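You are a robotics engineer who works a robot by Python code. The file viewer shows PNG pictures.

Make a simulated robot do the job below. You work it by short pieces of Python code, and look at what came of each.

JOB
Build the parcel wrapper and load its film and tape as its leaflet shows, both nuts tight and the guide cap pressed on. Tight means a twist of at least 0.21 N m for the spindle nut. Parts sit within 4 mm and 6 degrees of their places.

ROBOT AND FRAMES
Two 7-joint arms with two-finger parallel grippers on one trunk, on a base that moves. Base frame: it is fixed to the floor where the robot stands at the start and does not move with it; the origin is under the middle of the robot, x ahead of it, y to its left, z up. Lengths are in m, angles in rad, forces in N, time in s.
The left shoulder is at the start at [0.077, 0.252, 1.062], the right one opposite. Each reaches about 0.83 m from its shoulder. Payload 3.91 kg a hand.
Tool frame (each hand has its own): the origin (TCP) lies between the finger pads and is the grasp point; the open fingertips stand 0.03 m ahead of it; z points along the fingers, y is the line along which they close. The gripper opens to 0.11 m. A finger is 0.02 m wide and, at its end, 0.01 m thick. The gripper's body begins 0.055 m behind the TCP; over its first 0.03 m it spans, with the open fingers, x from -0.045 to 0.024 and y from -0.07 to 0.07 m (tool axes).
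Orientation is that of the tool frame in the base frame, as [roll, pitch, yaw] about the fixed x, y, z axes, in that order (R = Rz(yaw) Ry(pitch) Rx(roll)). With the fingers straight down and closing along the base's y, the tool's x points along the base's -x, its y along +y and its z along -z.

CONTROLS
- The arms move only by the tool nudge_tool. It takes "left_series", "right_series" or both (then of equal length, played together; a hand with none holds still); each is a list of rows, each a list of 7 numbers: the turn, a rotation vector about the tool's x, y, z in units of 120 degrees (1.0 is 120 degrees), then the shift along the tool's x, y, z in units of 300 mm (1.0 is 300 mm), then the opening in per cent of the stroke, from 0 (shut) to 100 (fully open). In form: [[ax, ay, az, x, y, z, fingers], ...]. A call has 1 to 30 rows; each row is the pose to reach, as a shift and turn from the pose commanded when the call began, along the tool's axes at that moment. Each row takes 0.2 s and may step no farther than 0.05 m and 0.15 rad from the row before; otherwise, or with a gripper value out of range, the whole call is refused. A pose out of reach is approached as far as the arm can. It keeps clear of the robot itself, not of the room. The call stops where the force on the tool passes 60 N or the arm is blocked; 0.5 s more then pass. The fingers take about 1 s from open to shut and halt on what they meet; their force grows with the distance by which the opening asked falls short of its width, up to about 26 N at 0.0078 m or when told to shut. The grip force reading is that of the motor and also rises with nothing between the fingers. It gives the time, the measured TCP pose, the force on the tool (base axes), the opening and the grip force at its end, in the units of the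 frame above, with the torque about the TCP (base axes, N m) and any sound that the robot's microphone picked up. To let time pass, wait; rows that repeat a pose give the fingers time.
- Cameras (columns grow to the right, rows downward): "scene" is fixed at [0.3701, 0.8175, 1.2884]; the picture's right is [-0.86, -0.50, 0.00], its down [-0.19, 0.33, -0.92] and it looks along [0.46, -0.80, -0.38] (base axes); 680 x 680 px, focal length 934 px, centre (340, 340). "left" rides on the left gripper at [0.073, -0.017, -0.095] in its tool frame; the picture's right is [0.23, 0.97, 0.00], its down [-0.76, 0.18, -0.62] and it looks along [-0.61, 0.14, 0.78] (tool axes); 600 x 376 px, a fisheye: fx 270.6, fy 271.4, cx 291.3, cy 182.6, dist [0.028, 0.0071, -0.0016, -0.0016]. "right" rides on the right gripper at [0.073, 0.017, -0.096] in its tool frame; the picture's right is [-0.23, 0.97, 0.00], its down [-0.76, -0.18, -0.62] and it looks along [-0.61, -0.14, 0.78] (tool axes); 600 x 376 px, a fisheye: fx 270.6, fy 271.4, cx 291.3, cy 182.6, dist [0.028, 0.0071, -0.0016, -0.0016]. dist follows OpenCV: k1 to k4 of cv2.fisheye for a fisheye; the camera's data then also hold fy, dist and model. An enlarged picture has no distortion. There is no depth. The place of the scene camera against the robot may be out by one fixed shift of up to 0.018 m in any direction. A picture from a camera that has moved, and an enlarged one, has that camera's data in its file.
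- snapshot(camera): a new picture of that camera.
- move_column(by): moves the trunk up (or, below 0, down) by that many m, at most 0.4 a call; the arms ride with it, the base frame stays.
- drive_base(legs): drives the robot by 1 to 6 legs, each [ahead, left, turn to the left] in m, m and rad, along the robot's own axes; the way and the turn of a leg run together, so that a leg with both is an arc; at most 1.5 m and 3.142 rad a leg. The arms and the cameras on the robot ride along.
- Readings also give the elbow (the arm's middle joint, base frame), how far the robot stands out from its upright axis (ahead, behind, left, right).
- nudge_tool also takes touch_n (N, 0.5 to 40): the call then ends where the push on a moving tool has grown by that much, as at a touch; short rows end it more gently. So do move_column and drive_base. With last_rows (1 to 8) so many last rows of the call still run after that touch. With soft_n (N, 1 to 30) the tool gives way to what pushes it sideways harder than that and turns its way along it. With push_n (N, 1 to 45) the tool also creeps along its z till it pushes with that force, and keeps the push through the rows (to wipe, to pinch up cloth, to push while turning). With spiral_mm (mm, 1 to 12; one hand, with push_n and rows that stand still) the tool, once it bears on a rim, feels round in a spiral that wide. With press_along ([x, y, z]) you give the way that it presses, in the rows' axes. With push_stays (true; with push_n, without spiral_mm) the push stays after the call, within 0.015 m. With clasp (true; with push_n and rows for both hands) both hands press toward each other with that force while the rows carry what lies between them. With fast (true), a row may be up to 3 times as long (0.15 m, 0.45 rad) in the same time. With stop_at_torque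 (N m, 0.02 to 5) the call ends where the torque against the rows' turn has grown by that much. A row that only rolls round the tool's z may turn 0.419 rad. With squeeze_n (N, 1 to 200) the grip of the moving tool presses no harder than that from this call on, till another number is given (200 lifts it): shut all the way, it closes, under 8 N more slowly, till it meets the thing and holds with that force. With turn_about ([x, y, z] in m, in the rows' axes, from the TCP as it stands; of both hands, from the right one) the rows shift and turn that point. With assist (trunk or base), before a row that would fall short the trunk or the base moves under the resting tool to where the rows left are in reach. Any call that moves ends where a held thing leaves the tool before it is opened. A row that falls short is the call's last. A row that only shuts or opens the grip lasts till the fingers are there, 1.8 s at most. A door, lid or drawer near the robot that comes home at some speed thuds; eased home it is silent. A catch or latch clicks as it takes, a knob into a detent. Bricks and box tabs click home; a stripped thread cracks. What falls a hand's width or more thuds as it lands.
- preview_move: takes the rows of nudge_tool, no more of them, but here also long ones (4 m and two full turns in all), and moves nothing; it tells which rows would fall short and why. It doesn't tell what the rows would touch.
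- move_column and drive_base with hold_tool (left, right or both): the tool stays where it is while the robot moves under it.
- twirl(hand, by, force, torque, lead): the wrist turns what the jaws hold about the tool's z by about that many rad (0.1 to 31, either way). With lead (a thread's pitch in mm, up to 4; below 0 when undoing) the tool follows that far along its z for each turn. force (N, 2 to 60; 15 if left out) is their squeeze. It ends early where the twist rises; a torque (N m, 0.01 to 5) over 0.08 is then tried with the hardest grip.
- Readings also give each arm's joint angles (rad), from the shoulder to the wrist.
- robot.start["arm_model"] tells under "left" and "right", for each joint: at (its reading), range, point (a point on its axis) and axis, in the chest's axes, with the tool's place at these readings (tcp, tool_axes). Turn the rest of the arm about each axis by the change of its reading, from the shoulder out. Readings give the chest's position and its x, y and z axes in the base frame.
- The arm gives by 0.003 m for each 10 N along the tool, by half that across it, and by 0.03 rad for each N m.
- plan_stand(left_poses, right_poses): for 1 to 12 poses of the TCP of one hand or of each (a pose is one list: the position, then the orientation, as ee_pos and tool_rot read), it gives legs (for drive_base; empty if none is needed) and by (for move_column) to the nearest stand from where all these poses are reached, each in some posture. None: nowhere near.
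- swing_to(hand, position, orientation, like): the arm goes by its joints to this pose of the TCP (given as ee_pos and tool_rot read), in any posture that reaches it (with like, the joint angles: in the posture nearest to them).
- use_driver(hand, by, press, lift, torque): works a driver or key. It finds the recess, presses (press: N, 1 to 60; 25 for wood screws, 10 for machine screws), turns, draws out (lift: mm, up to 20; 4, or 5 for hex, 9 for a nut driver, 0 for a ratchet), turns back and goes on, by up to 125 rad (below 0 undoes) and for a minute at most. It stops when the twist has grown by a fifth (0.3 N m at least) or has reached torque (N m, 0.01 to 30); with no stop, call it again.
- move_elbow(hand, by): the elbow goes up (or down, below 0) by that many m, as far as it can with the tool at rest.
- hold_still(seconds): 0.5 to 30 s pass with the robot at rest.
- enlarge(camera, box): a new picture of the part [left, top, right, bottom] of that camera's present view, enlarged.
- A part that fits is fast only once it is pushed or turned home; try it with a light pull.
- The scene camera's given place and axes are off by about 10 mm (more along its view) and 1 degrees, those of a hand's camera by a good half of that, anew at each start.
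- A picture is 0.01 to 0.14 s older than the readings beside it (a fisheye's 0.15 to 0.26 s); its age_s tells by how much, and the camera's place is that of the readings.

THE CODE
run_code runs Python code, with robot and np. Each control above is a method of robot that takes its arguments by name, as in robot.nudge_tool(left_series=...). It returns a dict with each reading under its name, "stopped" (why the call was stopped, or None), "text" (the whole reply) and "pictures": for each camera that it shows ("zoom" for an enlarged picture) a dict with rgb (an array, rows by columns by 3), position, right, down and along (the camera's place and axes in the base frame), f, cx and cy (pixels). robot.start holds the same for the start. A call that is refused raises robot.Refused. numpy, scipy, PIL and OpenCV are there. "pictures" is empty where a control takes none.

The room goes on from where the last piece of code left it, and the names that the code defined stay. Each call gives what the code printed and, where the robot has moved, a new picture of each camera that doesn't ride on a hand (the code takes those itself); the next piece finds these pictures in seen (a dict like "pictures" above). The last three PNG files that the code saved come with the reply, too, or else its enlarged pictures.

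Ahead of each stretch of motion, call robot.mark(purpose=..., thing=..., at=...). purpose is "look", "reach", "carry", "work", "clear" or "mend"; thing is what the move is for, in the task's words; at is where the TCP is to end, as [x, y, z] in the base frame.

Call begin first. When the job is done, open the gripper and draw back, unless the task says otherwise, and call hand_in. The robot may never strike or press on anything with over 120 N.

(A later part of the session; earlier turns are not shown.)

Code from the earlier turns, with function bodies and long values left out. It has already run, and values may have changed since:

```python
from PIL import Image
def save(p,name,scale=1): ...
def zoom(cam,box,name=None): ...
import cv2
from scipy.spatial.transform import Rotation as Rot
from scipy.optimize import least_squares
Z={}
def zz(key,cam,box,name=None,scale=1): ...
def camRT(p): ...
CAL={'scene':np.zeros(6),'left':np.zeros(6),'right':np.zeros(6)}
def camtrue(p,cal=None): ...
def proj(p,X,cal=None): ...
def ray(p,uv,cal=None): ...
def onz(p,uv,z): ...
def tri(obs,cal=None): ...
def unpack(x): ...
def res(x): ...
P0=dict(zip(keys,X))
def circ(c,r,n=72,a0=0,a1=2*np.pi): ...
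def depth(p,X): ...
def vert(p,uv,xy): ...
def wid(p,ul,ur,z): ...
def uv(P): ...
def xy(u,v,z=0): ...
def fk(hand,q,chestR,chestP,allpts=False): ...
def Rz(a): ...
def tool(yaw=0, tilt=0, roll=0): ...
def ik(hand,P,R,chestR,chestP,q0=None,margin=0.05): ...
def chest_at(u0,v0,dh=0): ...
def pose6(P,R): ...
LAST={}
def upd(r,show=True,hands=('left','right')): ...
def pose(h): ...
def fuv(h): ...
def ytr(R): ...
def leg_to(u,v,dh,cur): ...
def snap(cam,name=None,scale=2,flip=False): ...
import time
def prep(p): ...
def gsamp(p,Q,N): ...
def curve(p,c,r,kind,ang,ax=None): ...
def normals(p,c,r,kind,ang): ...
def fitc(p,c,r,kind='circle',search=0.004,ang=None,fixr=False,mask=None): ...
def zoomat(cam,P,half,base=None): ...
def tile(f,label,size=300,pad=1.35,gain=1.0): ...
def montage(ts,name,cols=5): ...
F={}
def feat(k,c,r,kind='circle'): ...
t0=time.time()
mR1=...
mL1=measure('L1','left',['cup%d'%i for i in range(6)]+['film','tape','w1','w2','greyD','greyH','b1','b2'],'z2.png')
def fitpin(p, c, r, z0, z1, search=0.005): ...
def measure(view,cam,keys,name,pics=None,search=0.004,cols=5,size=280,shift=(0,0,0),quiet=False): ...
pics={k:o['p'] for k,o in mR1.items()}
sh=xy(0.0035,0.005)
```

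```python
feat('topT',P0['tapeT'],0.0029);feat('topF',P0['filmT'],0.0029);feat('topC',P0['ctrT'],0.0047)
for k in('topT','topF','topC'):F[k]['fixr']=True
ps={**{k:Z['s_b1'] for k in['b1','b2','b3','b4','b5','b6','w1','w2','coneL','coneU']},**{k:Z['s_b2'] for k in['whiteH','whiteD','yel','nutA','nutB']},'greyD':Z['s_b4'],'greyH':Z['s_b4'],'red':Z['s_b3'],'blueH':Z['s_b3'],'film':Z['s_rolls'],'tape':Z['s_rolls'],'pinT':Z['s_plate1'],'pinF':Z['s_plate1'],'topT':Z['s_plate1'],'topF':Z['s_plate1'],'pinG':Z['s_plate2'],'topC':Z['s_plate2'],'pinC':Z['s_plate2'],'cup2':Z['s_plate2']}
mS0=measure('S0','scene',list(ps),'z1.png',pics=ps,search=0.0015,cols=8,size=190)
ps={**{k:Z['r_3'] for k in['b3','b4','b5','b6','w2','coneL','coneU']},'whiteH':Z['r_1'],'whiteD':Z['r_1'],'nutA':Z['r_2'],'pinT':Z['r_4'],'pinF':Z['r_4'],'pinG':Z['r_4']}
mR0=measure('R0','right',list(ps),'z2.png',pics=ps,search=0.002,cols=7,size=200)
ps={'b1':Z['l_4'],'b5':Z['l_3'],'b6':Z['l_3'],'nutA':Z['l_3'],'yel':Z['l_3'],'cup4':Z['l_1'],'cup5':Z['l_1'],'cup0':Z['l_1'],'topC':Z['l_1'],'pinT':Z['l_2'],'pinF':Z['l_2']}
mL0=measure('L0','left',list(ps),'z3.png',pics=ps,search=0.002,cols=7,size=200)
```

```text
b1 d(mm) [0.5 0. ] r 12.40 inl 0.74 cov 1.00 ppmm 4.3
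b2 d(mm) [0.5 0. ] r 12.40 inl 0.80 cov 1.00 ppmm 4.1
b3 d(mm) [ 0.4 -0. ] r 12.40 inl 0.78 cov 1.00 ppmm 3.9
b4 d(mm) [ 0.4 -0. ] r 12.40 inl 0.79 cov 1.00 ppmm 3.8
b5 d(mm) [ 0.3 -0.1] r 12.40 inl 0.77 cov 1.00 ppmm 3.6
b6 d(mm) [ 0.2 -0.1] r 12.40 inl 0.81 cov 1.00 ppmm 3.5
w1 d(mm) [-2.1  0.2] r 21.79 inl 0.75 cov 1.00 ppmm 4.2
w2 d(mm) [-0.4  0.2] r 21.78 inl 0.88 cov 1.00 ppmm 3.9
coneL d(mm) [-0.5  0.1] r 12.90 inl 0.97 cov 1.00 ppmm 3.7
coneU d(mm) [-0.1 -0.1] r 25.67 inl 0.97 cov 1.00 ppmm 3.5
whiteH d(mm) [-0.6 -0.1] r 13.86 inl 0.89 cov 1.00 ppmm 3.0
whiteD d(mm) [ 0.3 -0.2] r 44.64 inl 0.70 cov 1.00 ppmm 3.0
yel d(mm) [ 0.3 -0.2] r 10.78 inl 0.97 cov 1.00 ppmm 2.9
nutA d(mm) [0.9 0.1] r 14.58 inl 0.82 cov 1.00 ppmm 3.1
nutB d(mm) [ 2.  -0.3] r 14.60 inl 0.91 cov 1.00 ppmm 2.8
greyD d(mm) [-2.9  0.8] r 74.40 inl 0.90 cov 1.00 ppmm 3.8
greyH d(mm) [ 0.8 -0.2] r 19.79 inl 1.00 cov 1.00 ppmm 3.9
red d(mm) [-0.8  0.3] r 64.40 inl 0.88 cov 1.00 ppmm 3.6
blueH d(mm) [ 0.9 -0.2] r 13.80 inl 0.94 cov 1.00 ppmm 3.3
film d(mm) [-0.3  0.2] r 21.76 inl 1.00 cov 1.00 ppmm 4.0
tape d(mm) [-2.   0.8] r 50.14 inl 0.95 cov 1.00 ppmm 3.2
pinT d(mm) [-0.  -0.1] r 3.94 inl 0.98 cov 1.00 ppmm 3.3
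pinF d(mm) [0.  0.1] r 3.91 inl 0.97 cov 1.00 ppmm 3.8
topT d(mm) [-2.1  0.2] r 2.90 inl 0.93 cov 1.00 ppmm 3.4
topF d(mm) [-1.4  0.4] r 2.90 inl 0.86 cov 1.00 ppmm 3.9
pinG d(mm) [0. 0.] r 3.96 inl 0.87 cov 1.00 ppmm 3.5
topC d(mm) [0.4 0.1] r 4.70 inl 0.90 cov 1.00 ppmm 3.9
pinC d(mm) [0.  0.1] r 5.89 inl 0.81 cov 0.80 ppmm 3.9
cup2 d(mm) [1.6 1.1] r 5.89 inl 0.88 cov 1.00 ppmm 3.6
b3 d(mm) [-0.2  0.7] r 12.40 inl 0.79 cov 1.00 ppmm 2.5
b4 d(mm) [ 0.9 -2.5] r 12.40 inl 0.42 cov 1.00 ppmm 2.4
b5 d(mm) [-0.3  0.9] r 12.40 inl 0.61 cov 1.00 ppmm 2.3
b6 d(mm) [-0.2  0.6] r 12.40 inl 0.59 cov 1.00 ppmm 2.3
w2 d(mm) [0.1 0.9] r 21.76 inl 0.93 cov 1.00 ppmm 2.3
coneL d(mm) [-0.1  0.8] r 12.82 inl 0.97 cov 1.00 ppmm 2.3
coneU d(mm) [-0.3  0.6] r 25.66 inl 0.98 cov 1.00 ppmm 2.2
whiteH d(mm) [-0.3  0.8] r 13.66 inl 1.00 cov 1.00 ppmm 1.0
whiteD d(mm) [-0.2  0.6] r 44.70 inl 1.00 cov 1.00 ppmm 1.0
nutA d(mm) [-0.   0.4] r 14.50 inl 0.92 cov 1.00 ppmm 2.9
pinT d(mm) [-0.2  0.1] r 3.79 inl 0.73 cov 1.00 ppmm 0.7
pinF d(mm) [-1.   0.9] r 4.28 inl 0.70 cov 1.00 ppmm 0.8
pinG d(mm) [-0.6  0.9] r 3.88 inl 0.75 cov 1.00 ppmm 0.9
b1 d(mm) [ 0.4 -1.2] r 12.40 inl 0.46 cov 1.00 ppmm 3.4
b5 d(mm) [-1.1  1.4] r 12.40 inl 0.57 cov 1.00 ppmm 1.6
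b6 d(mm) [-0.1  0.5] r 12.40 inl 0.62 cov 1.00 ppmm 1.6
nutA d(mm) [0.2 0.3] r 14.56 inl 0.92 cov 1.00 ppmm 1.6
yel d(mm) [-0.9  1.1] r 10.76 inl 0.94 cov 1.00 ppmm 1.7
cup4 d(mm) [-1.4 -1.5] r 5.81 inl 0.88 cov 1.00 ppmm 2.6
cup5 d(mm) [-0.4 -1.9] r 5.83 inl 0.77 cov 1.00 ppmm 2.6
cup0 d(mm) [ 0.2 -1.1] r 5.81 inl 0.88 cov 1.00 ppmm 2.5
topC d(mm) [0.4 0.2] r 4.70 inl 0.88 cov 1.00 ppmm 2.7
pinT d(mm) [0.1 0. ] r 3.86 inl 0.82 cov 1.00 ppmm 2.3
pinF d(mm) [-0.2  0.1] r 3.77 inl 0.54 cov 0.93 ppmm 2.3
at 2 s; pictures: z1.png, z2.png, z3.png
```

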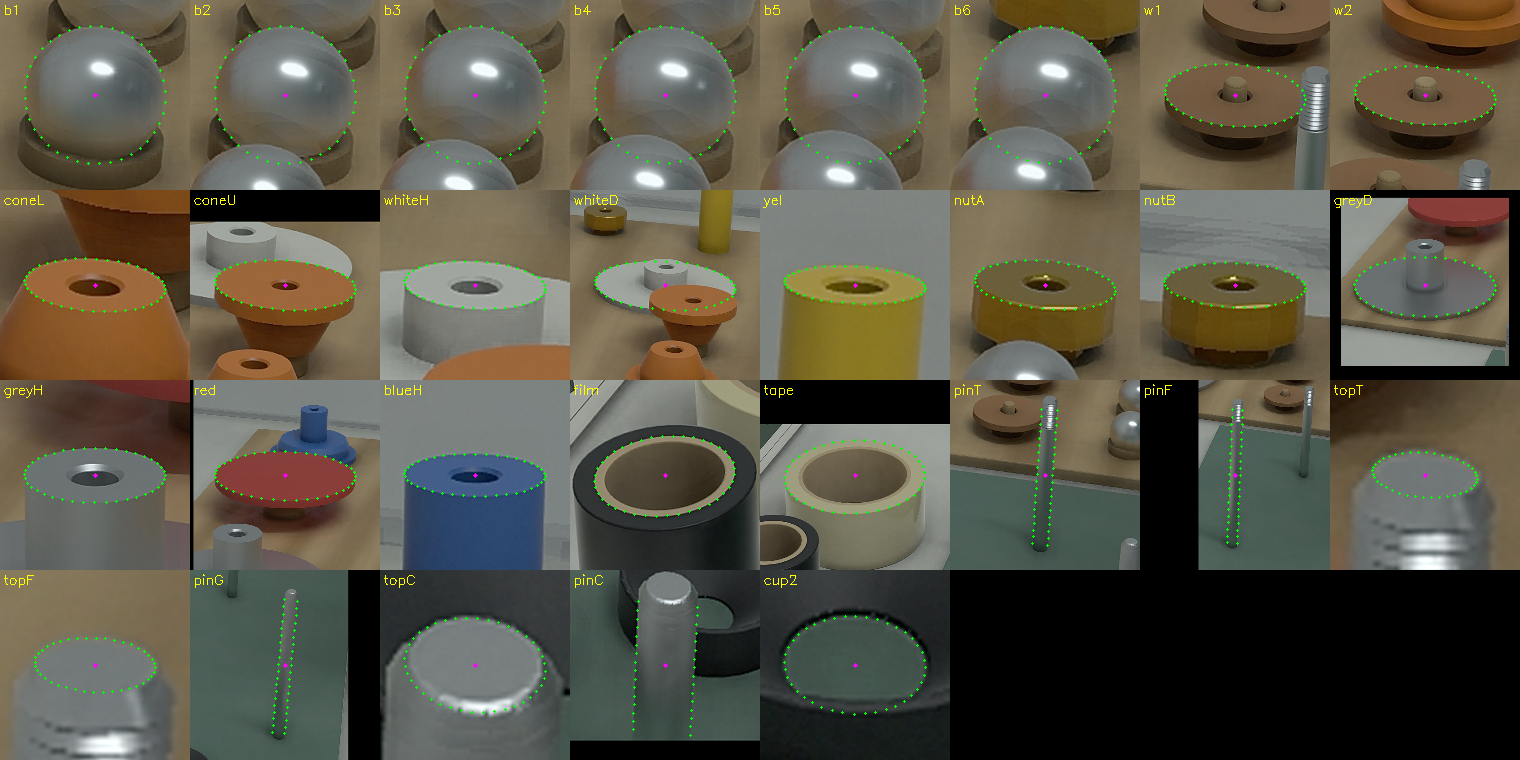

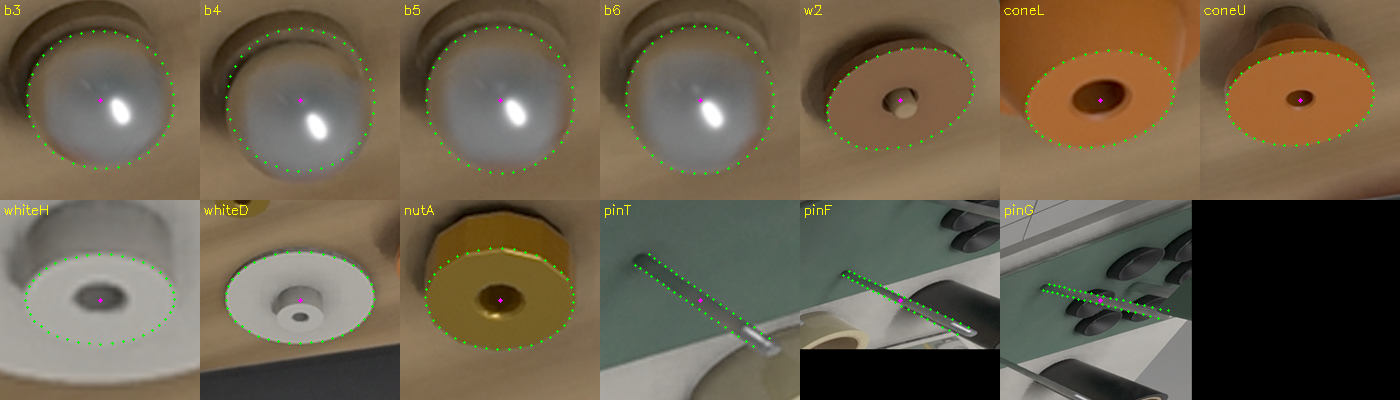

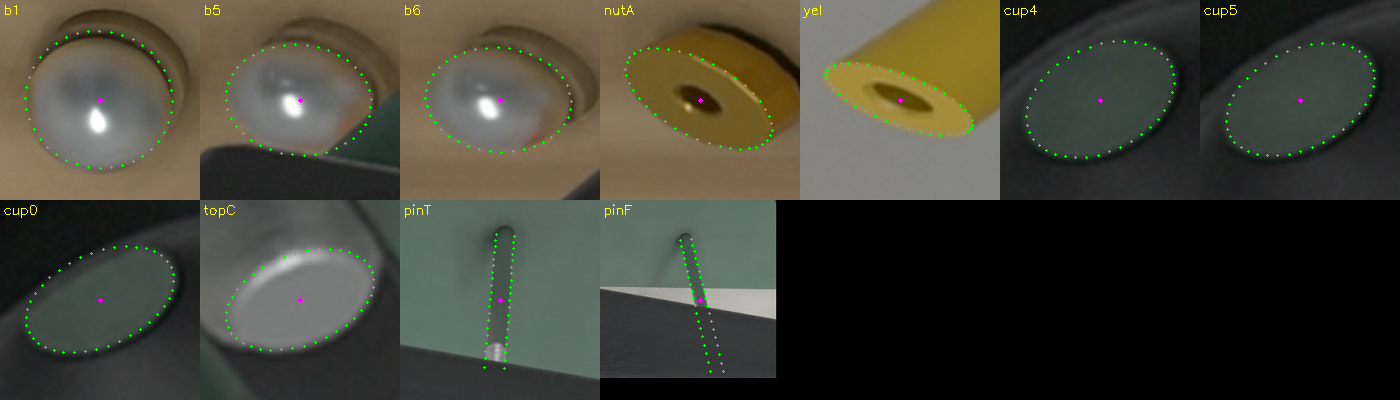

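```python
from scipy.sparse import lil_matrix
sh=xy(0.0015,0.006); mR1.update(measure('R1','right',['topT','topF'],'z1.png',shift=sh,search=0.003))
sh=xy(0.0035,0.005); mL1.update(measure('L1','left',['topT','topC'],'z2.png',shift=sh,search=0.003))
OBS=[]
def add(m,skip=(),mininl=0.66):
    n=0
    for k,o in m.items():
        if k in skip or o['inl']<mininl: continue
        OBS[:]=[q for q in OBS if not(q['view']==o['view'] and q['k']==k)]
        q=dict(o); q['p']={a:b for a,b in o['p'].items() if a not in('rgb','g')}; q['RT']=camRT(q['p']); OBS.append(q); n+=1
    return n
add(mS0,skip=['cup2']);add(mR0,skip=['pinF','pinG','pinT']);add(mL0,skip=['cup0','cup4','cup5','pinF']);add(mR1,skip=['cup2','cup3']);add(mL1)
SAMEXY=[('greyD','greyH'),('whiteD','whiteH'),('pinT','topT'),('pinF','topF'),('pinC','topC')]
SAMEZ=[['b%d'%i for i in range(1,7)],['cup%d'%i for i in range(6)],['w1','w2'],['nutA','nutB']]
EXTRA=[]
VP={}
def BA(verbose=True,sv=(0.0007,0.0003)):
    ks=[k for k in F if any(o['k']==k for o in OBS)]; vs=sorted({o['view'] for o in OBS if o['p']['cam']!='scene' or o['view']!='S0'}); cams=['scene','left','right']
    ik_={k:18+6*len(vs)+3*i for i,k in enumerate(ks)}; iv={v:18+6*i for i,v in enumerate(vs)}
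    x0=np.r_[np.concatenate([CAL[c] for c in cams]),np.zeros(6*len(vs)),np.concatenate([F[k]['c'] for k in ks])]
    Rn=np.array([o['RT'][0] for o in OBS]);tn=np.array([o['RT'][1] for o in OBS])
    ic=np.array([6*cams.index(o['p']['cam']) for o in OBS]); ivv=np.array([iv.get(o['view'],-1) for o in OBS]); ikk=np.array([ik_[o['k']] for o in OBS])
    pin=np.array([F[o['k']]['kind']=='pin' for o in OBS])
    def nrm(o,q): d=np.array([(q[0]-o['p']['cx'])/o['p']['f'],(q[1]-o['p']['cy'])/o['p']['f'],1]); return d/np.linalg.norm(d)
    D1=np.array([nrm(o,o['ax'][0] if pn else o['uv']) for o,pn in zip(OBS,pin)]);D2=np.array([nrm(o,o['ax'][1] if pn else o['uv']) for o,pn in zip(OBS,pin)])
    sig=np.array([np.hypot(0.00012,0.4/o['ppm'])*o.get('w',1)*(1.5 if F[o['k']]['kind']!='circle' else 1) for o in OBS])
    a6=np.arange(6)
    def res(x):
        d=x[ic[:,None]+a6]+np.where(ivv[:,None]>=0,x[np.maximum(ivv,0)[:,None]+a6],0)
        R=Rn@Rot.from_rotvec(d[:,:3]).as_matrix(); t=tn+np.einsum('nij,nj->ni',Rn,d[:,3:]); X=x[ikk[:,None]+a6[:3]]-t
        d1=np.einsum('nij,nj->ni',R,D1);d2=np.einsum('nij,nj->ni',R,D2)
        def lat(dd): return (X[:,0]*dd[:,1]-X[:,1]*dd[:,0])/np.hypot(dd[:,0],dd[:,1])
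        e1=np.cross(d1,R[:,:,0]); e1/=np.linalg.norm(e1,axis=1)[:,None]; e2=np.cross(d1,e1)
        r1=np.where(pin,lat(d1),(X*e1).sum(1)); r2=np.where(pin,lat(d2),(X*e2).sum(1))
        r=[np.c_[r1/sig,r2/sig].ravel(),x[:6]/np.array([.012,.012,.012,.012,.012,.018]),x[6:18]/np.tile([.007]*3+[.004]*3,2),x[18:18+6*len(vs)]/np.tile([sv[0]]*3+[sv[1]]*3,len(vs))]
        g=lambda k:x[ik_[k]:ik_[k]+3]
        for a,b in SAMEXY:
            if a in ik_ and b in ik_: r.append((g(a)-g(b))[:2]/5e-5)
        for grp in SAMEZ:
            gg=[k for k in grp if k in ik_]
            if len(gg)>1: r.append(np.array([g(k)[2]-g(gg[0])[2] for k in gg[1:]])/5e-5)
        for k in ks: r.append((g(k)-x0[ik_[k]:ik_[k]+3])/0.02)
        if 'cup0' in ik_ and 'pinC' in ik_:
            r.append((np.mean([g('cup%d'%i) for i in range(6)],0)-g('pinC'))[:2]/1e-4)
        for e in EXTRA: r.append(np.atleast_1d(e(g,{c:x[6*i:6*i+6] for i,c in enumerate(cams)})))
        return np.concatenate(r)
    s=least_squares(res,x0,x_scale=1e-3,loss='soft_l1',f_scale=2.0,max_nfev=40)
    sd=np.sqrt(np.diag(np.linalg.pinv(s.jac.T@s.jac)))
    for i,c in enumerate(cams): CAL[c]=s.x[6*i:6*i+6].copy(); print(c,(CAL[c]*1000).round(1),'+-',(sd[6*i:6*i+6]*1000).round(1))
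    rr=s.fun[:2*len(OBS)].reshape(-1,2); print('rms',np.sqrt((rr**2).mean()).round(2),'bad',[(o['view'],o['k'],(e*sg*1000).round(1).tolist()) for o,e,sg in zip(OBS,rr,sig) if np.abs(e).max()>3])
    for v in vs: VP[v]=s.x[iv[v]:iv[v]+6].copy()
    for k in ks:
        F[k]['c']=s.x[ik_[k]:ik_[k]+3].copy(); F[k]['sd']=sd[ik_[k]:ik_[k]+3]
    for a,b in SAMEXY:
        if F[a]['kind']=='pin' and b in ik_: F[a]['c'][2]=F[b]['c'][2]
    if verbose:
        for k in (ks if verbose is True else verbose):
            rs=[o['r']*np.linalg.norm(F[k]['c']-o['RT'][1])/np.linalg.norm(o['c']-o['RT'][1]) for o in OBS if o['k']==k]
            print(k,uv(F[k]['c']),(F[k]['sd']*1000).round(1),'r %.2f'%(np.median(rs)*1000),len(rs))
BA(); print({k:(v*1000).round(2) for k,v in VP.items()})
```

```text
topT d(mm) [4.  6.8] r 2.90 inl 0.97 cov 1.00 ppmm 7.7
topF d(mm) [4.5 7.4] r 2.90 inl 0.94 cov 1.00 ppmm 5.0
topT d(mm) [3.2 5.4] r 2.90 inl 0.87 cov 1.00 ppmm 5.1
topC d(mm) [4.4 5.4] r 4.70 inl 0.62 cov 1.00 ppmm 7.5
scene [ -3.5   5.    6.9 -11.9   3.5   4.2] +- [1.1 2.  1.3 2.1 2.7 2.3]
left [ 5.5 -0.  -9.1  3.3  5.5 -4.6] +- [1.3 1.8 1.8 2.1 2.5 2.3]
right [ 7.4  2.8  8.1 -5.1 -8.6 -3. ] +- [1.3 1.6 1.8 2.4 2.8 2.3]
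rms 0.22 bad []
b1 [-0.209   0.6007  0.8174] [2.6 2.5 2.6] r 12.46 2
b2 [-0.2593  0.6004  0.8174] [2.7 2.6 2.6] r 12.47 2
b3 [-0.3096  0.6003  0.8174] [2.7 2.7 2.6] r 12.49 3
b4 [-0.3599  0.6     0.8174] [2.8 2.7 2.6] r 12.45 2
b5 [-0.4101  0.5999  0.8174] [2.9 2.8 2.6] r 12.45 2
b6 [-0.4604  0.5996  0.8174] [3.  2.9 2.6] r 12.43 2
w1 [-0.2144  0.676   0.8185] [2.7 2.6 2.6] r 21.88 3
w2 [-0.2847  0.6757  0.8185] [2.8 2.7 2.6] r 21.91 4
coneL [-0.3602  0.6755  0.8385] [2.9 2.8 2.6] r 12.92 3
coneU [-0.4408  0.6753  0.8384] [3.  2.9 2.6] r 25.84 3
greyD [-0.2653  0.8316  0.8094] [3.  2.8 2.6] r 74.89 3
greyH [-0.2653  0.8316  0.8546] [3.  2.8 2.6] r 19.91 3
red [-0.4349  0.8342  0.8445] [ 8.8 16.9  7.4] r 64.36 1
whiteH [-0.5416  0.7049  0.8213] [3.2 3.1 2.6] r 13.90 3
whiteD [-0.5416  0.7049  0.8083] [3.2 3.1 2.6] r 45.03 3
blueH [-0.6025  0.8455  0.8565] [3.5 3.4 2.6] r 13.97 2
yel [-0.6325  0.6845  0.9046] [3.3 3.3 2.6] r 10.81 3
nutA [-0.5262  0.5994  0.8188] [3.1 3.  2.6] r 14.66 4
nutB [-0.6493  0.763   0.8188] [3.5 3.4 2.6] r 14.74 2
film [0.2035 0.8017 0.8968] [2.5 2.3 2.6] r 21.85 2
tape [0.0429 0.8077 0.8481] [ 9.8 14.5 10.6] r 50.04 1
cup0 [0.2694 0.6349 0.8099] [2.2 2.1 2.7] r 6.02 1
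cup1 [0.2432 0.6802 0.8099] [2.3 2.2 2.7] r 6.17 1
cup2 [0.1909 0.6803 0.8099] [2.3 2.2 2.7] r 6.23 1
cup3 [0.1648 0.6351 0.8099] [2.3 2.1 2.7] r 6.13 1
cup4 [0.1909 0.5898 0.8099] [2.2 2.1 2.7] r 6.11 1
cup5 [0.2432 0.5897 0.8099] [2.1 2.  2.7] r 6.10 1
pinT [-0.0694  0.6354  0.9009] [ 2.5  2.3 20. ] r 3.89 4
pinF [0.0562 0.6754 0.9431] [ 2.4  2.3 20. ] r 3.88 3
pinG [0.1011 0.5799 0.9244] [ 2.3  2.2 20. ] r 3.92 3
pinC [0.217  0.635  0.8605] [ 2.2  2.1 20. ] r 5.86 3
topT [-0.0694  0.6354  0.9009] [2.5 2.3 2.6] r 2.90 3
topF [0.0562 0.6754 0.9431] [2.4 2.3 2.6] r 2.89 2
topC [0.217  0.635  0.8605] [2.2 2.1 2.6] r 4.72 2
{'L0': array([ 0.19,  0.73, -0.53,  0.12, -0.06,  0.08]), 'L1': array([-0.14, -0.73,  0.44, -0.11,  0.08, -0.1 ]), 'R0': array([-0.47, -0.14, -0.09, -0.05,  0.17, -0.02]), 'R1': array([ 0.55,  0.17,  0.16,  0.02, -0.21,  0.  ])}
at 2 s; pictures: z1.png, z2.png
```

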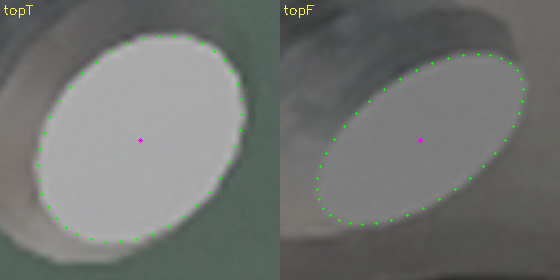

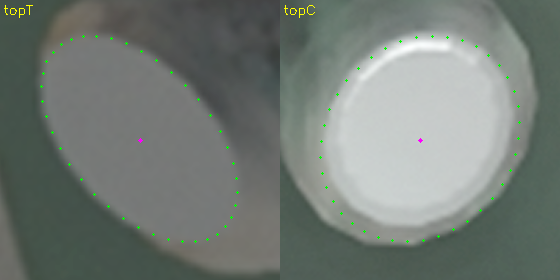

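```python
def draw(p,pts,name,scale=1.5,col=(255,0,0),gamma=0.6):
    im=cv2.resize(np.asarray(p['rgb']).astype(np.uint8),None,fx=scale,fy=scale,interpolation=cv2.INTER_CUBIC); im=(255*(im/255.)**gamma).astype(np.uint8)
    for q in (proj(p,np.array(pts)) if len(pts) else []):
        cv2.circle(im,(int(q[0]*scale),int(q[1]*scale)),2,col,-1)
    if name: Image.fromarray(im).save(name)
    return im
FT={}
for h in('right','left'):
    P,R=pose(h); ims=[]
    for s in(-1,1):
        p=zoomat(h,P+R@np.array([0,s*0.058,0.015]),0.028); FT[h,s]=p
        ims.append(draw(p,[P+R@np.array([x,s*0.055,z]) for x in(-.01,0,.01) for z in(0.03,0.02,0.01,0)],None,1.3))
    Image.fromarray(np.hstack(ims)).save('z1.png' if h=='right' else 'z2.png')
```

```text
at 2 s; pictures: z1.png, z2.png
```

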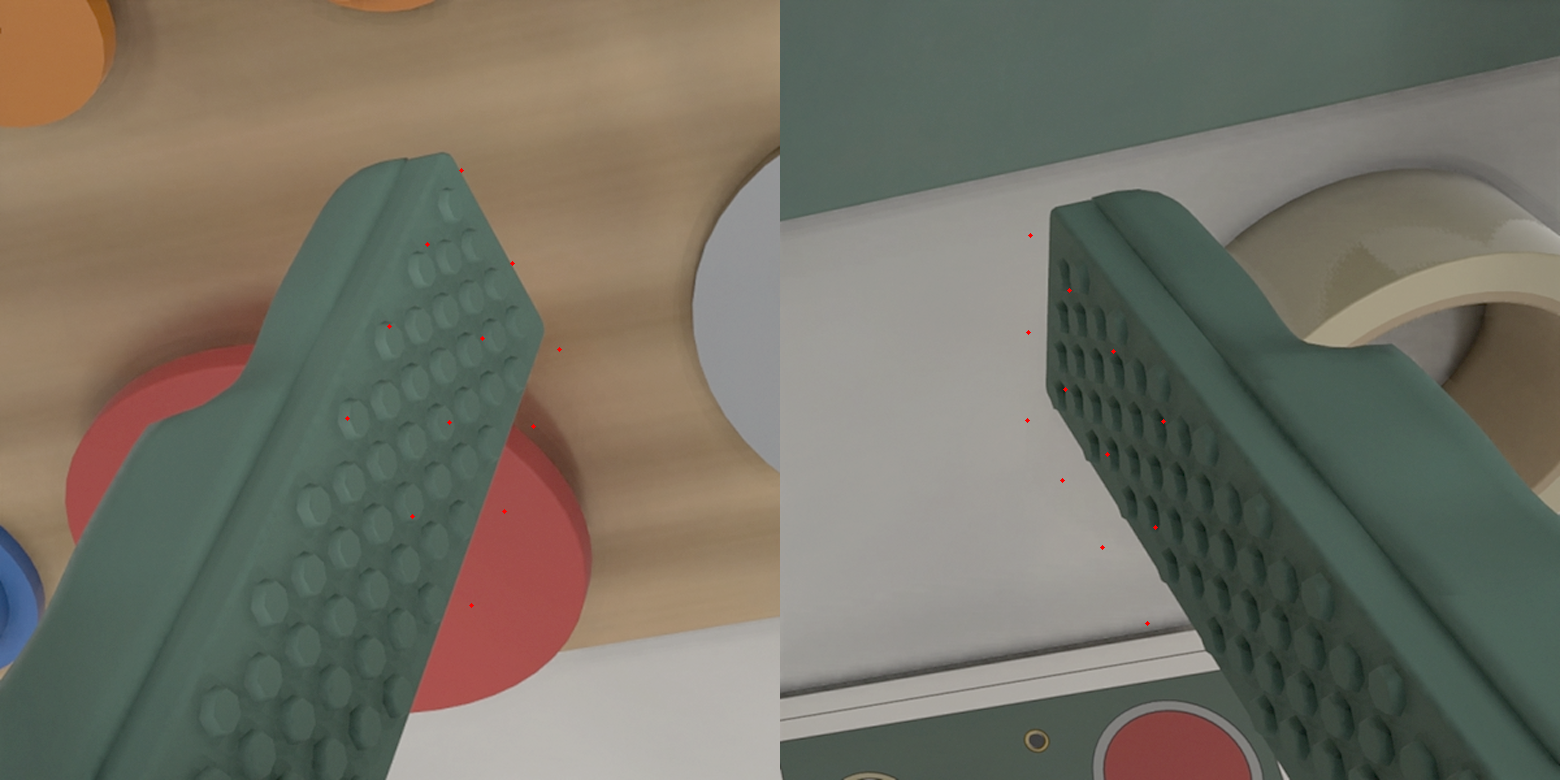

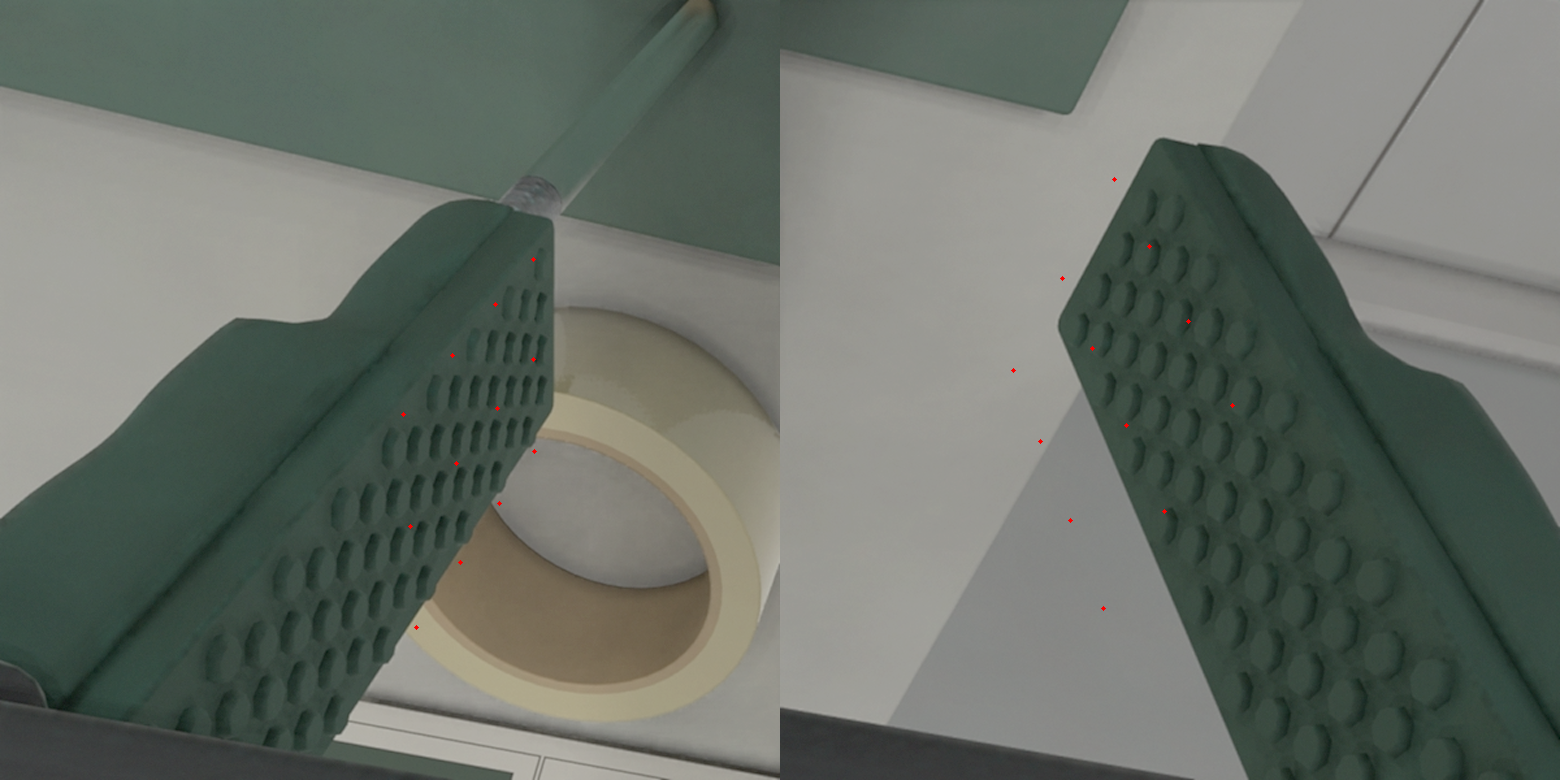

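```python
TIP={('right',-1,1):(450,152),('right',-1,-1):(546,328),('right',1,1):(271,208),('right',1,-1):(266,390),('left',-1,1):(553,218),('left',-1,-1):(554,408),('left',1,1):(378,136),('left',1,-1):(277,325)}
TP={h:pose(h) for h in('left','right')}
for h in('right','left'):
    P,R=TP[h]
    for (hh,s,x),q in TIP.items():
        if hh!=h: continue
        t,d=ray(FT[h,s],np.array(q)/1.3); t=R.T@(t-P); d=R.T@d
        print(h,s,x,'at y=55:',((t+d*(s*0.055-t[1])/d[1])*1000).round(1),' at z=30:',((t+d*(0.03-t[2])/d[2])*1000).round(1))
    print('cam in tool',R.T@(camtrue(FT[h,1])[1]-P))
```

```text
right -1 1 at y=55: [ 12.1 -55.   29.8]  at z=30: [ 11.9 -55.1  30. ]
right -1 -1 at y=55: [ -7.2 -55.   29.7]  at z=30: [ -7.4 -55.2  30. ]
right 1 1 at y=55: [15.2 55.  24.8]  at z=30: [12.3 56.7 30. ]
right 1 -1 at y=55: [-3.2 55.  25. ]  at z=30: [-6.8 56.7 30. ]
cam in tool [ 0.0825  0.0148 -0.094 ]
left -1 1 at y=55: [ 11.8 -55.   35.7]  at z=30: [ 14.3 -53.3  30. ]
left -1 -1 at y=55: [ -8.4 -55.   36.3]  at z=30: [ -4.7 -53.1  30. ]
left 1 1 at y=55: [15.8 55.  27.2]  at z=30: [14.6 56.5 30. ]
left 1 -1 at y=55: [-2.8 55.  27. ]  at z=30: [-4.5 56.6 30. ]
cam in tool [ 0.0733 -0.0137 -0.1006]
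at 2 s; pictures: none, as the robot has not moved
```

```python
feat('pad',[0.0095,0.0553,0.030],0,'aux')
OBS.append(dict(OBS[0],k='pad',w=1e6))   # only carries the unknown pad size
TIPR=[]
for (h,s,x),q in TIP.items():
    p=FT[h,s]; P,R=TP[h]; Rn,tn=camRT(p); q=np.array(q)/1.3
    d=np.array([(q[0]-p['cx'])/p['f'],(q[1]-p['cy'])/p['f'],1]); d/=np.linalg.norm(d)
    TIPR.append((h,s,x,R.T@Rn,R.T@(tn-P),d))
def tipres(g,cal):
    a=g('pad'); r=[(a-np.array([0.0095,0.0553,0.030]))/np.array([.0005,.0005,.001])]
    for h,s,x,Rn,tn,d in TIPR:
        dd=Rn@Rot.from_rotvec(cal[h][:3]).apply(d); X=np.array([x*a[0],s*a[1],a[2]])-tn-Rn@cal[h][3:]
        r.append(np.cross(X,dd)/0.00025)
    return np.concatenate(r)
EXTRA[:]=[tipres]
F['red']['c'][2]=0.842; F['tape']['c'][2]=0.846
BA(); print(F['pad']['c']); print(tipres(lambda k:F[k]['c'],CAL).round(1)); print({k:(v*1000).round(2) for k,v in VP.items()})
```

```text
scene [ -5.    6.4   7.9 -16.6   2.    7.2] +- [1.  1.1 1.  1.1 1.4 1.3]
left [ 6.3  1.6 -6.8  0.3  9.1 -2.3] +- [1.3 1.4 1.  0.3 0.6 1.2]
right [ 7.5  3.7 10.3 -5.6 -6.7  0.6] +- [1.2 1.3 1.  0.2 0.6 1.2]
rms 0.29 bad []
b1 [-0.2104  0.6047  0.8161] [0.8 0.4 1.4] r 12.51 2
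b2 [-0.2606  0.6043  0.8161] [0.8 0.4 1.4] r 12.51 2
b3 [-0.3108  0.6041  0.8161] [0.8 0.5 1.4] r 12.58 3
b4 [-0.361   0.6037  0.8161] [0.9 0.5 1.4] r 12.49 2
b5 [-0.4112  0.6035  0.8161] [0.9 0.6 1.4] r 12.49 2
b6 [-0.4614  0.6031  0.8161] [0.9 0.7 1.4] r 12.46 2
w1 [-0.2159  0.6799  0.8173] [0.8 0.4 1.4] r 22.00 3
w2 [-0.2861  0.6795  0.8173] [0.9 0.5 1.4] r 22.03 4
coneL [-0.3616  0.6792  0.8372] [0.9 0.5 1.4] r 12.99 3
coneU [-0.4422  0.6788  0.837 ] [1.  0.6 1.4] r 26.03 3
greyD [-0.267   0.8355  0.8081] [1.  0.5 1.4] r 75.35 3
greyH [-0.267   0.8355  0.8534] [1.  0.5 1.4] r 20.08 3
red [-0.4348  0.8374  0.8437] [ 8.4 16.8  7.1] r 64.41 1
whiteH [-0.5429  0.7083  0.8198] [1.1 0.7 1.5] r 13.92 3
whiteD [-0.5429  0.7083  0.8067] [1.1 0.7 1.5] r 45.32 3
blueH [-0.6042  0.8488  0.8548] [1.3 0.9 1.5] r 14.03 2
yel [-0.6336  0.6877  0.903 ] [1.2 1.  1.5] r 10.86 3
nutA [-0.5275  0.6028  0.8172] [1.  0.6 1.5] r 14.74 4
nutB [-0.6506  0.7661  0.8172] [1.3 1.  1.5] r 14.78 2
film [0.202  0.8063 0.8964] [0.8 0.6 1.4] r 21.98 2
tape [0.0429 0.8115 0.8483] [ 9.4 14.4 10.4] r 50.10 1
cup0 [0.2688 0.6396 0.8086] [0.7 0.7 1.7] r 6.05 1
cup1 [0.2424 0.685  0.8086] [0.8 0.7 1.7] r 6.21 1
cup2 [0.1899 0.685  0.8086] [0.8 0.6 1.7] r 6.27 1
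cup3 [0.1637 0.6396 0.8086] [0.7 0.5 1.7] r 6.17 1
cup4 [0.19   0.5941 0.8086] [0.7 0.5 1.7] r 6.13 1
cup5 [0.2425 0.5941 0.8086] [0.7 0.6 1.7] r 6.12 1
pinT [-0.071   0.6396  0.9   ] [ 0.7  0.4 20. ] r 3.91 4
pinF [0.0546 0.6798 0.9423] [ 0.7  0.4 20. ] r 3.89 3
pinG [0.0993 0.5843 0.9244] [ 0.7  0.7 20. ] r 3.93 3
pinC [0.2162 0.6396 0.8605] [ 0.7  0.6 20. ] r 5.88 3
topT [-0.071   0.6396  0.9   ] [0.7 0.3 1.4] r 2.91 3
topF [0.0546 0.6798 0.9423] [0.7 0.4 1.3] r 2.90 2
topC [0.2162 0.6396 0.8605] [0.7 0.6 1.4] r 4.73 2
pad [0.0517 0.0213 0.03  ] [0.1 0.4 0.9] r 18.07 1
[0.0095 0.0551 0.03  ]
[ 0.1 -0.4  0.   0.4 -0.5 -0.1  0.6 -0.5  0.1 -0.1 -0.2 -0.   0.1  0.2 -0.  -0.2  0.4  0.  -0.7  0.4 -0.3  0.2  0.4 -0.1  0.   0.1 -0. ]
{'L0': array([ 0.52,  1.72, -0.55,  0.45, -0.24,  0.02]), 'L1': array([-0.1 , -0.98,  0.56, -0.04, -0.19,  0.01]), 'R0': array([-0.45,  0.4 , -0.18,  0.14,  0.17, -0.04]), 'R1': array([ 0.15, -0.54,  0.15, -0.39,  0.24, -0.01])}
at 2 s; pictures: none, as the robot has not moved
```

```python
from scipy.spatial.transform import Slerp
WCMD={'left':0.11,'right':0.11}
def dense(P0_,R0_,w0,wps,m=40):
    # wps: (P,R,width,blend)
    Ps=[np.array(P0_)]+[np.array(w[0],float) for w in wps]; Rs=[R0_]; Ws=[w0]
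    for w in wps: Rs.append(Rs[-1] if w[1] is None else w[1]); Ws.append(Ws[-1] if w[2] is None else w[2])
    n=len(wps); T=np.linspace(0,n,n*m*2+1); Pp=np.array([np.interp(T,range(n+1),[p[i] for p in Ps]) for i in range(3)]).T
    for i in range(1,n):
        b=wps[i-1][3] if len(wps[i-1])>3 else 0
        la=np.linalg.norm(Ps[i]-Ps[i-1]); lb=np.linalg.norm(Ps[i+1]-Ps[i])
        if not b or la<1e-6 or lb<1e-6: continue
        fa=min(b/la,0.9 if i==1 else 0.5); fb=min(b/lb,0.9 if i==n-1 else 0.5)
        A=Ps[i]+(Ps[i-1]-Ps[i])*fa; B=Ps[i]+(Ps[i+1]-Ps[i])*fb
        sel=(T>=i-fa)&(T<=i+fb); s=np.where(T[sel]<=i,0.5*(T[sel]-(i-fa))/fa,0.5+0.5*(T[sel]-i)/fb)[:,None]
        Pp[sel]=(1-s)**2*A+2*s*(1-s)*Ps[i]+s**2*B
    RR=Slerp(range(n+1),Rot.from_matrix(np.array(Rs)))(T); W=np.interp(T,range(n+1),Ws)
    return Pp,RR,W
def profile(total,vmax=1.0,n=None,up=(0.3,0.65),down=(0.7,0.4,0.15)):
    N=n or 1
    while True:
        w=np.ones(N)
        for i,a in enumerate(up):
            if i<N: w[i]=min(w[i],a)
        for i,a in enumerate(down[::-1]):
            if i<N: w[N-1-i]=min(w[N-1-i],a)
        if n or w.sum()*vmax>=total: break
        N+=1
    return np.cumsum(w)/w.sum()
def mkrow(P0_,R0_,P,R,w):
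    rv=Rot.from_matrix(R0_.T@R).as_rotvec()/np.radians(120); d=R0_.T@(P-P0_)/0.3
    return [float(x) for x in np.r_[rv,d,np.clip(w/0.11*100,0,100)]]
def plan(paths,v=1.0,n=None,**kw):
    D={}
    for h,wps in paths.items():
        P,R=pose(h); Pp,RR,W=dense(P,R,WCMD[h],wps)
        c=np.maximum(np.linalg.norm(np.diff(Pp,axis=0),axis=1)/0.048,(RR[:-1].inv()*RR[1:]).magnitude()/0.143); c=np.maximum(c,np.abs(np.diff(W))/0.03)+1e-9
        D[h]=(P,R,Pp,RR,W,np.r_[0,np.cumsum(c)])
    fr=profile(max(d[5][-1] for d in D.values()),v,n,**kw); out={}
    for h,(P,R,Pp,RR,W,S) in D.items():
        s=fr*S[-1]; s[-1]=S[-1]; Rr=Slerp(S,RR)(np.minimum(s,S[-1])).as_matrix()
        out[h+'_series']=[mkrow(P,R,np.array([np.interp(x,S,Pp[:,i]) for i in range(3)]),r,np.interp(x,S,W)) for x,r in zip(s,Rr)]
    return out
def prev(ser):
    r=robot.preview_move(**ser); print('preview:',len(next(iter(ser.values()))),'rows;',r['text'][:900]); return r
def run(ser,show=True,**kw):
    r=robot.nudge_tool(**ser,**kw)
    for k,s in ser.items(): WCMD[k[:-7]]=s[-1][6]*0.0011
    return upd(r,show,[k[:-7] for k in ser])
def mark(purpose,thing,at): robot.mark(purpose=purpose,thing=thing,at=[float(x) for x in at])
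UP=np.array([0,0,1.])
b=F['b1']['c']
ser=plan({'right':[(np.r_[b[:2],0.895],tool(0),0.040)],'left':[(xy(0.30,0.58,1.06),tool(-25,15),0.11,0.1),(xy(0.47,0.50,1.02),tool(-50,30),0.11)]})
prev(ser)
cR1=np.array(LAST['chest axes']).T; cP1=np.array(LAST['chest position'])
q,e,er,pts=ik('left',xy(0.47,0.50,1.02),tool(-50,30),cR1,cP1,LAST['left_joint angles']); print(q.round(2),e,er,uv(pts[3]),uv(pts[5]))
```

```text
preview: 11 rows; every row is in reach
[ 2.52  1.92 -1.35  2.45  2.1  -1.53 -0.24] 4.588876413438141e-06 2.5308743930295908e-05 [0.6719 0.2013 1.0359] [0.5428 0.439  1.1845]
at 2 s; pictures: scene
```

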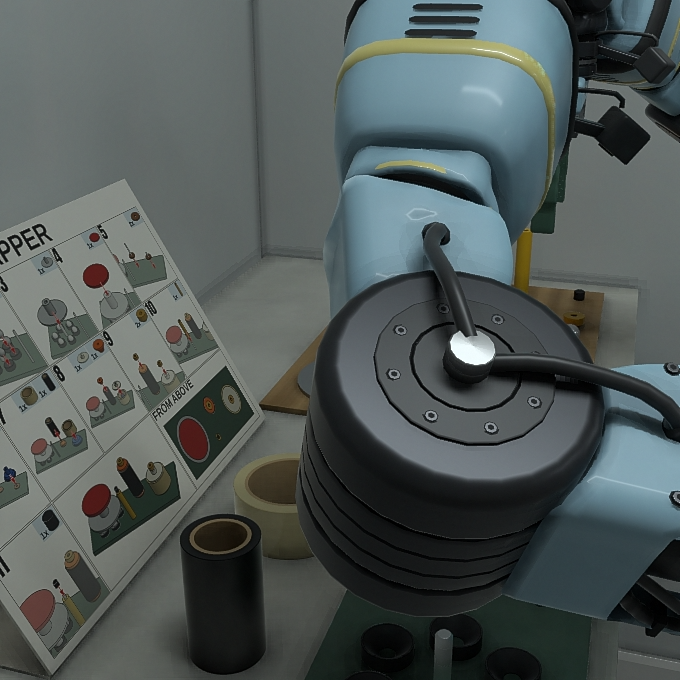

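```python
mark('reach','steel ball 1',np.r_[b[:2],0.841])
r=run(ser); print(r['text'].split('\n')[-6:])
R2=snap('right','z1.png'); L2=snap('left','z2.png')
```

```text
t 4.6 stopped: None
  right uvz [-0.2098  0.6033  0.8951] ytr [-0.09 -0.11  0.03] F [-0.5 -0.1 -0.3] M [-0.01, -0.02, -0.02] w 0.0407 grip 0.1 q [ 2.17  1.25 -1.52  2.28  1.64 -1.63  1.04] elb [-0.46  0.42  1.07]
  left uvz [0.4687 0.5    1.0177] ytr [-49.9   30.42  -0.03] F [0.3 0.1 0.2] M [0.03, -0.04, -0.01] w 0.1101 grip 0.0 q [ 2.28  1.96 -1.16  2.46  2.13 -1.44 -0.29] elb [0.67 0.18 1.06]
  >> left joints allow a turn about the tool's z of: [2.793, -4.014] | right joints allow a turn about the tool's z of: [1.92, -4.014]
["right joints allow a turn about the tool's z of: [1.92, -4.014]", 'trunk travel left (down, up): [-0.325, 0.189]', 'robot x, y, heading: [0.1829, 0.1437, 0.225]', 'stands out: [0.443, 0.312, 0.642, 0.625]', 'chest position: [0.2429, 0.156, 1.071]', 'chest axes: [[0.8233, 0.1882, -0.5355], [-0.2228, 0.9749, 0.0], [0.5221, 0.1193, 0.8445]]']
at 5 s; pictures: scene, z1.png, z2.png
```

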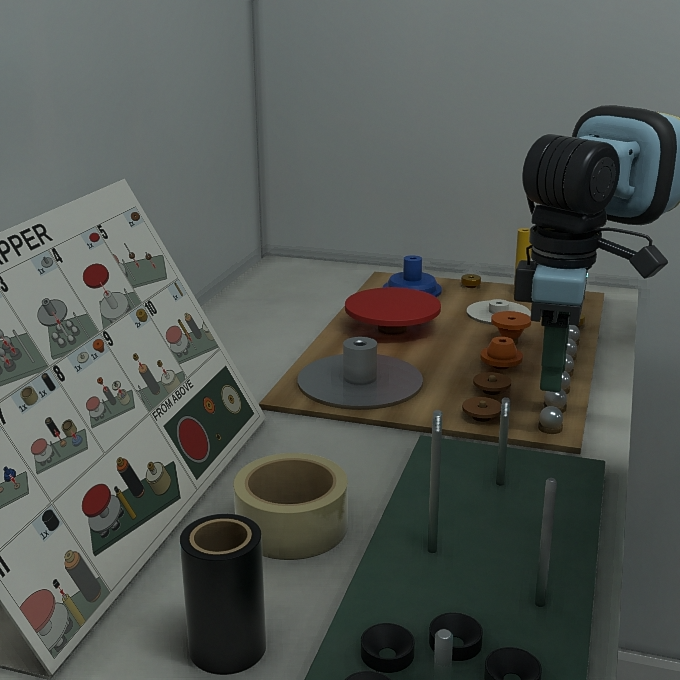

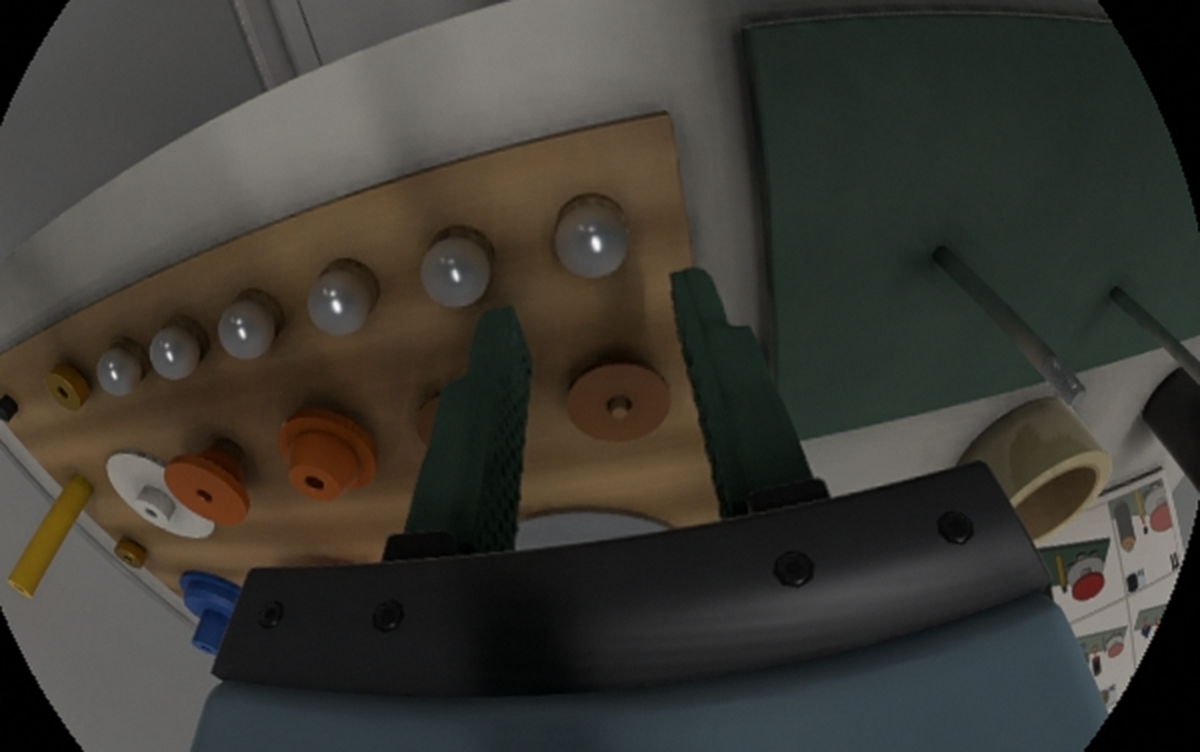

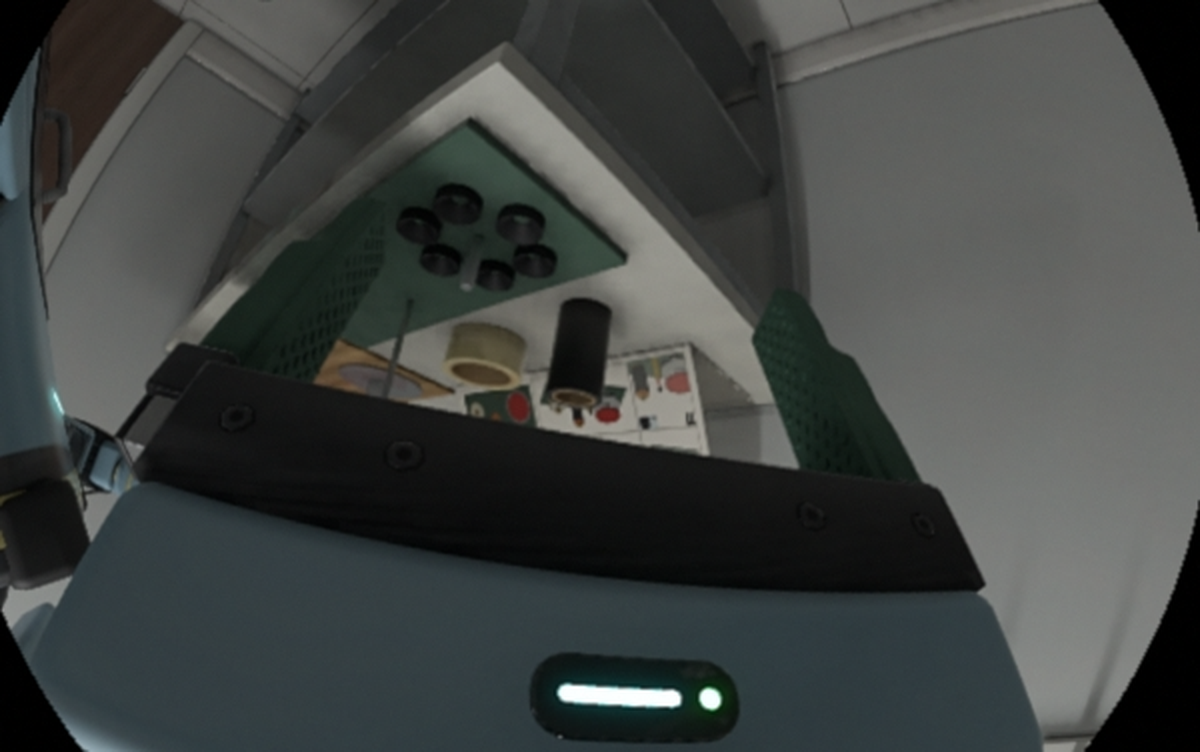

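```python
mR2=measure('R2','right',['b1','b2','b3','b4','w1','coneL','coneU','whiteH','nutA','nutB','yel','blueH','pinT','topT'],'z1.png',search=0.003,cols=7,size=200)
mL2=measure('L2','left',['film','tape','topC','pinC','pinF'],'z2.png',search=0.003,cols=7,size=200)
P,R=pose('right')
p=zz('s_hand','scene',[460,170,680,420])
pts=[P+R@np.array([x,0.0,z]) for x,z in[(0,0),(0.01,0.03),(-.01,.03),(0.024,-.055),(-.045,-.055),(0.024,-.085),(-.045,-.085),(0,-.19)]]+[P+R@np.array([0.078,0.015,-0.095])]
draw(p,pts,'z3.png',1.6)
```

```text
b1 d(mm) [-2.7  0.3] r 12.40 inl 0.41 cov 1.00 ppmm 12.2
b2 d(mm) [-2.5  0.3] r 12.40 inl 0.47 cov 1.00 ppmm 11.8
b3 d(mm) [-2.8 -0.1] r 12.40 inl 0.49 cov 1.00 ppmm 10.9
b4 d(mm) [-3.  -0.1] r 12.40 inl 0.52 cov 1.00 ppmm 8.9
w1 d(mm) [-2.6  0.9] r 22.18 inl 0.97 cov 1.00 ppmm 9.8
coneL d(mm) [-3.6  0.6] r 13.10 inl 0.94 cov 1.00 ppmm 8.5
coneU d(mm) [-4.   0.5] r 26.19 inl 0.96 cov 1.00 ppmm 5.7
whiteH d(mm) [-4.1  0.3] r 14.10 inl 0.88 cov 1.00 ppmm 4.2
nutA d(mm) [-4. -0.] r 14.57 inl 0.80 cov 1.00 ppmm 4.4
nutB d(mm) [-4.6  0.6] r 14.81 inl 0.78 cov 1.00 ppmm 3.0
yel d(mm) [-6.2  0.5] r 10.93 inl 0.63 cov 1.00 ppmm 1.6
blueH d(mm) [-5.  1.] r 14.00 inl 0.77 cov 1.00 ppmm 3.3
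pinT d(mm) [-1.   1.2] r 3.99 inl 0.70 cov 1.00 ppmm 4.0
topT d(mm) [-3.8 -2.7] r 2.90 inl 0.48 cov 1.00 ppmm 9.0
film d(mm) [-6.8  7.1] r 24.06 inl 0.46 cov 1.00 ppmm 4.1
tape d(mm) [-9.3  0.5] r 51.41 inl 0.57 cov 1.00 ppmm 3.4
topC d(mm) [-7.5  1.7] r 4.70 inl 0.82 cov 1.00 ppmm 5.2
pinC d(mm) [-1.5 -2.2] r 5.90 inl 0.78 cov 1.00 ppmm 5.1
pinF d(mm) [-1.4 -2.6] r 3.97 inl 0.75 cov 1.00 ppmm 4.0
s_hand (680, 680, 3) 2540.9 -244.8 462.4
at 5 s; pictures: z1.png, z2.png, z3.png
```

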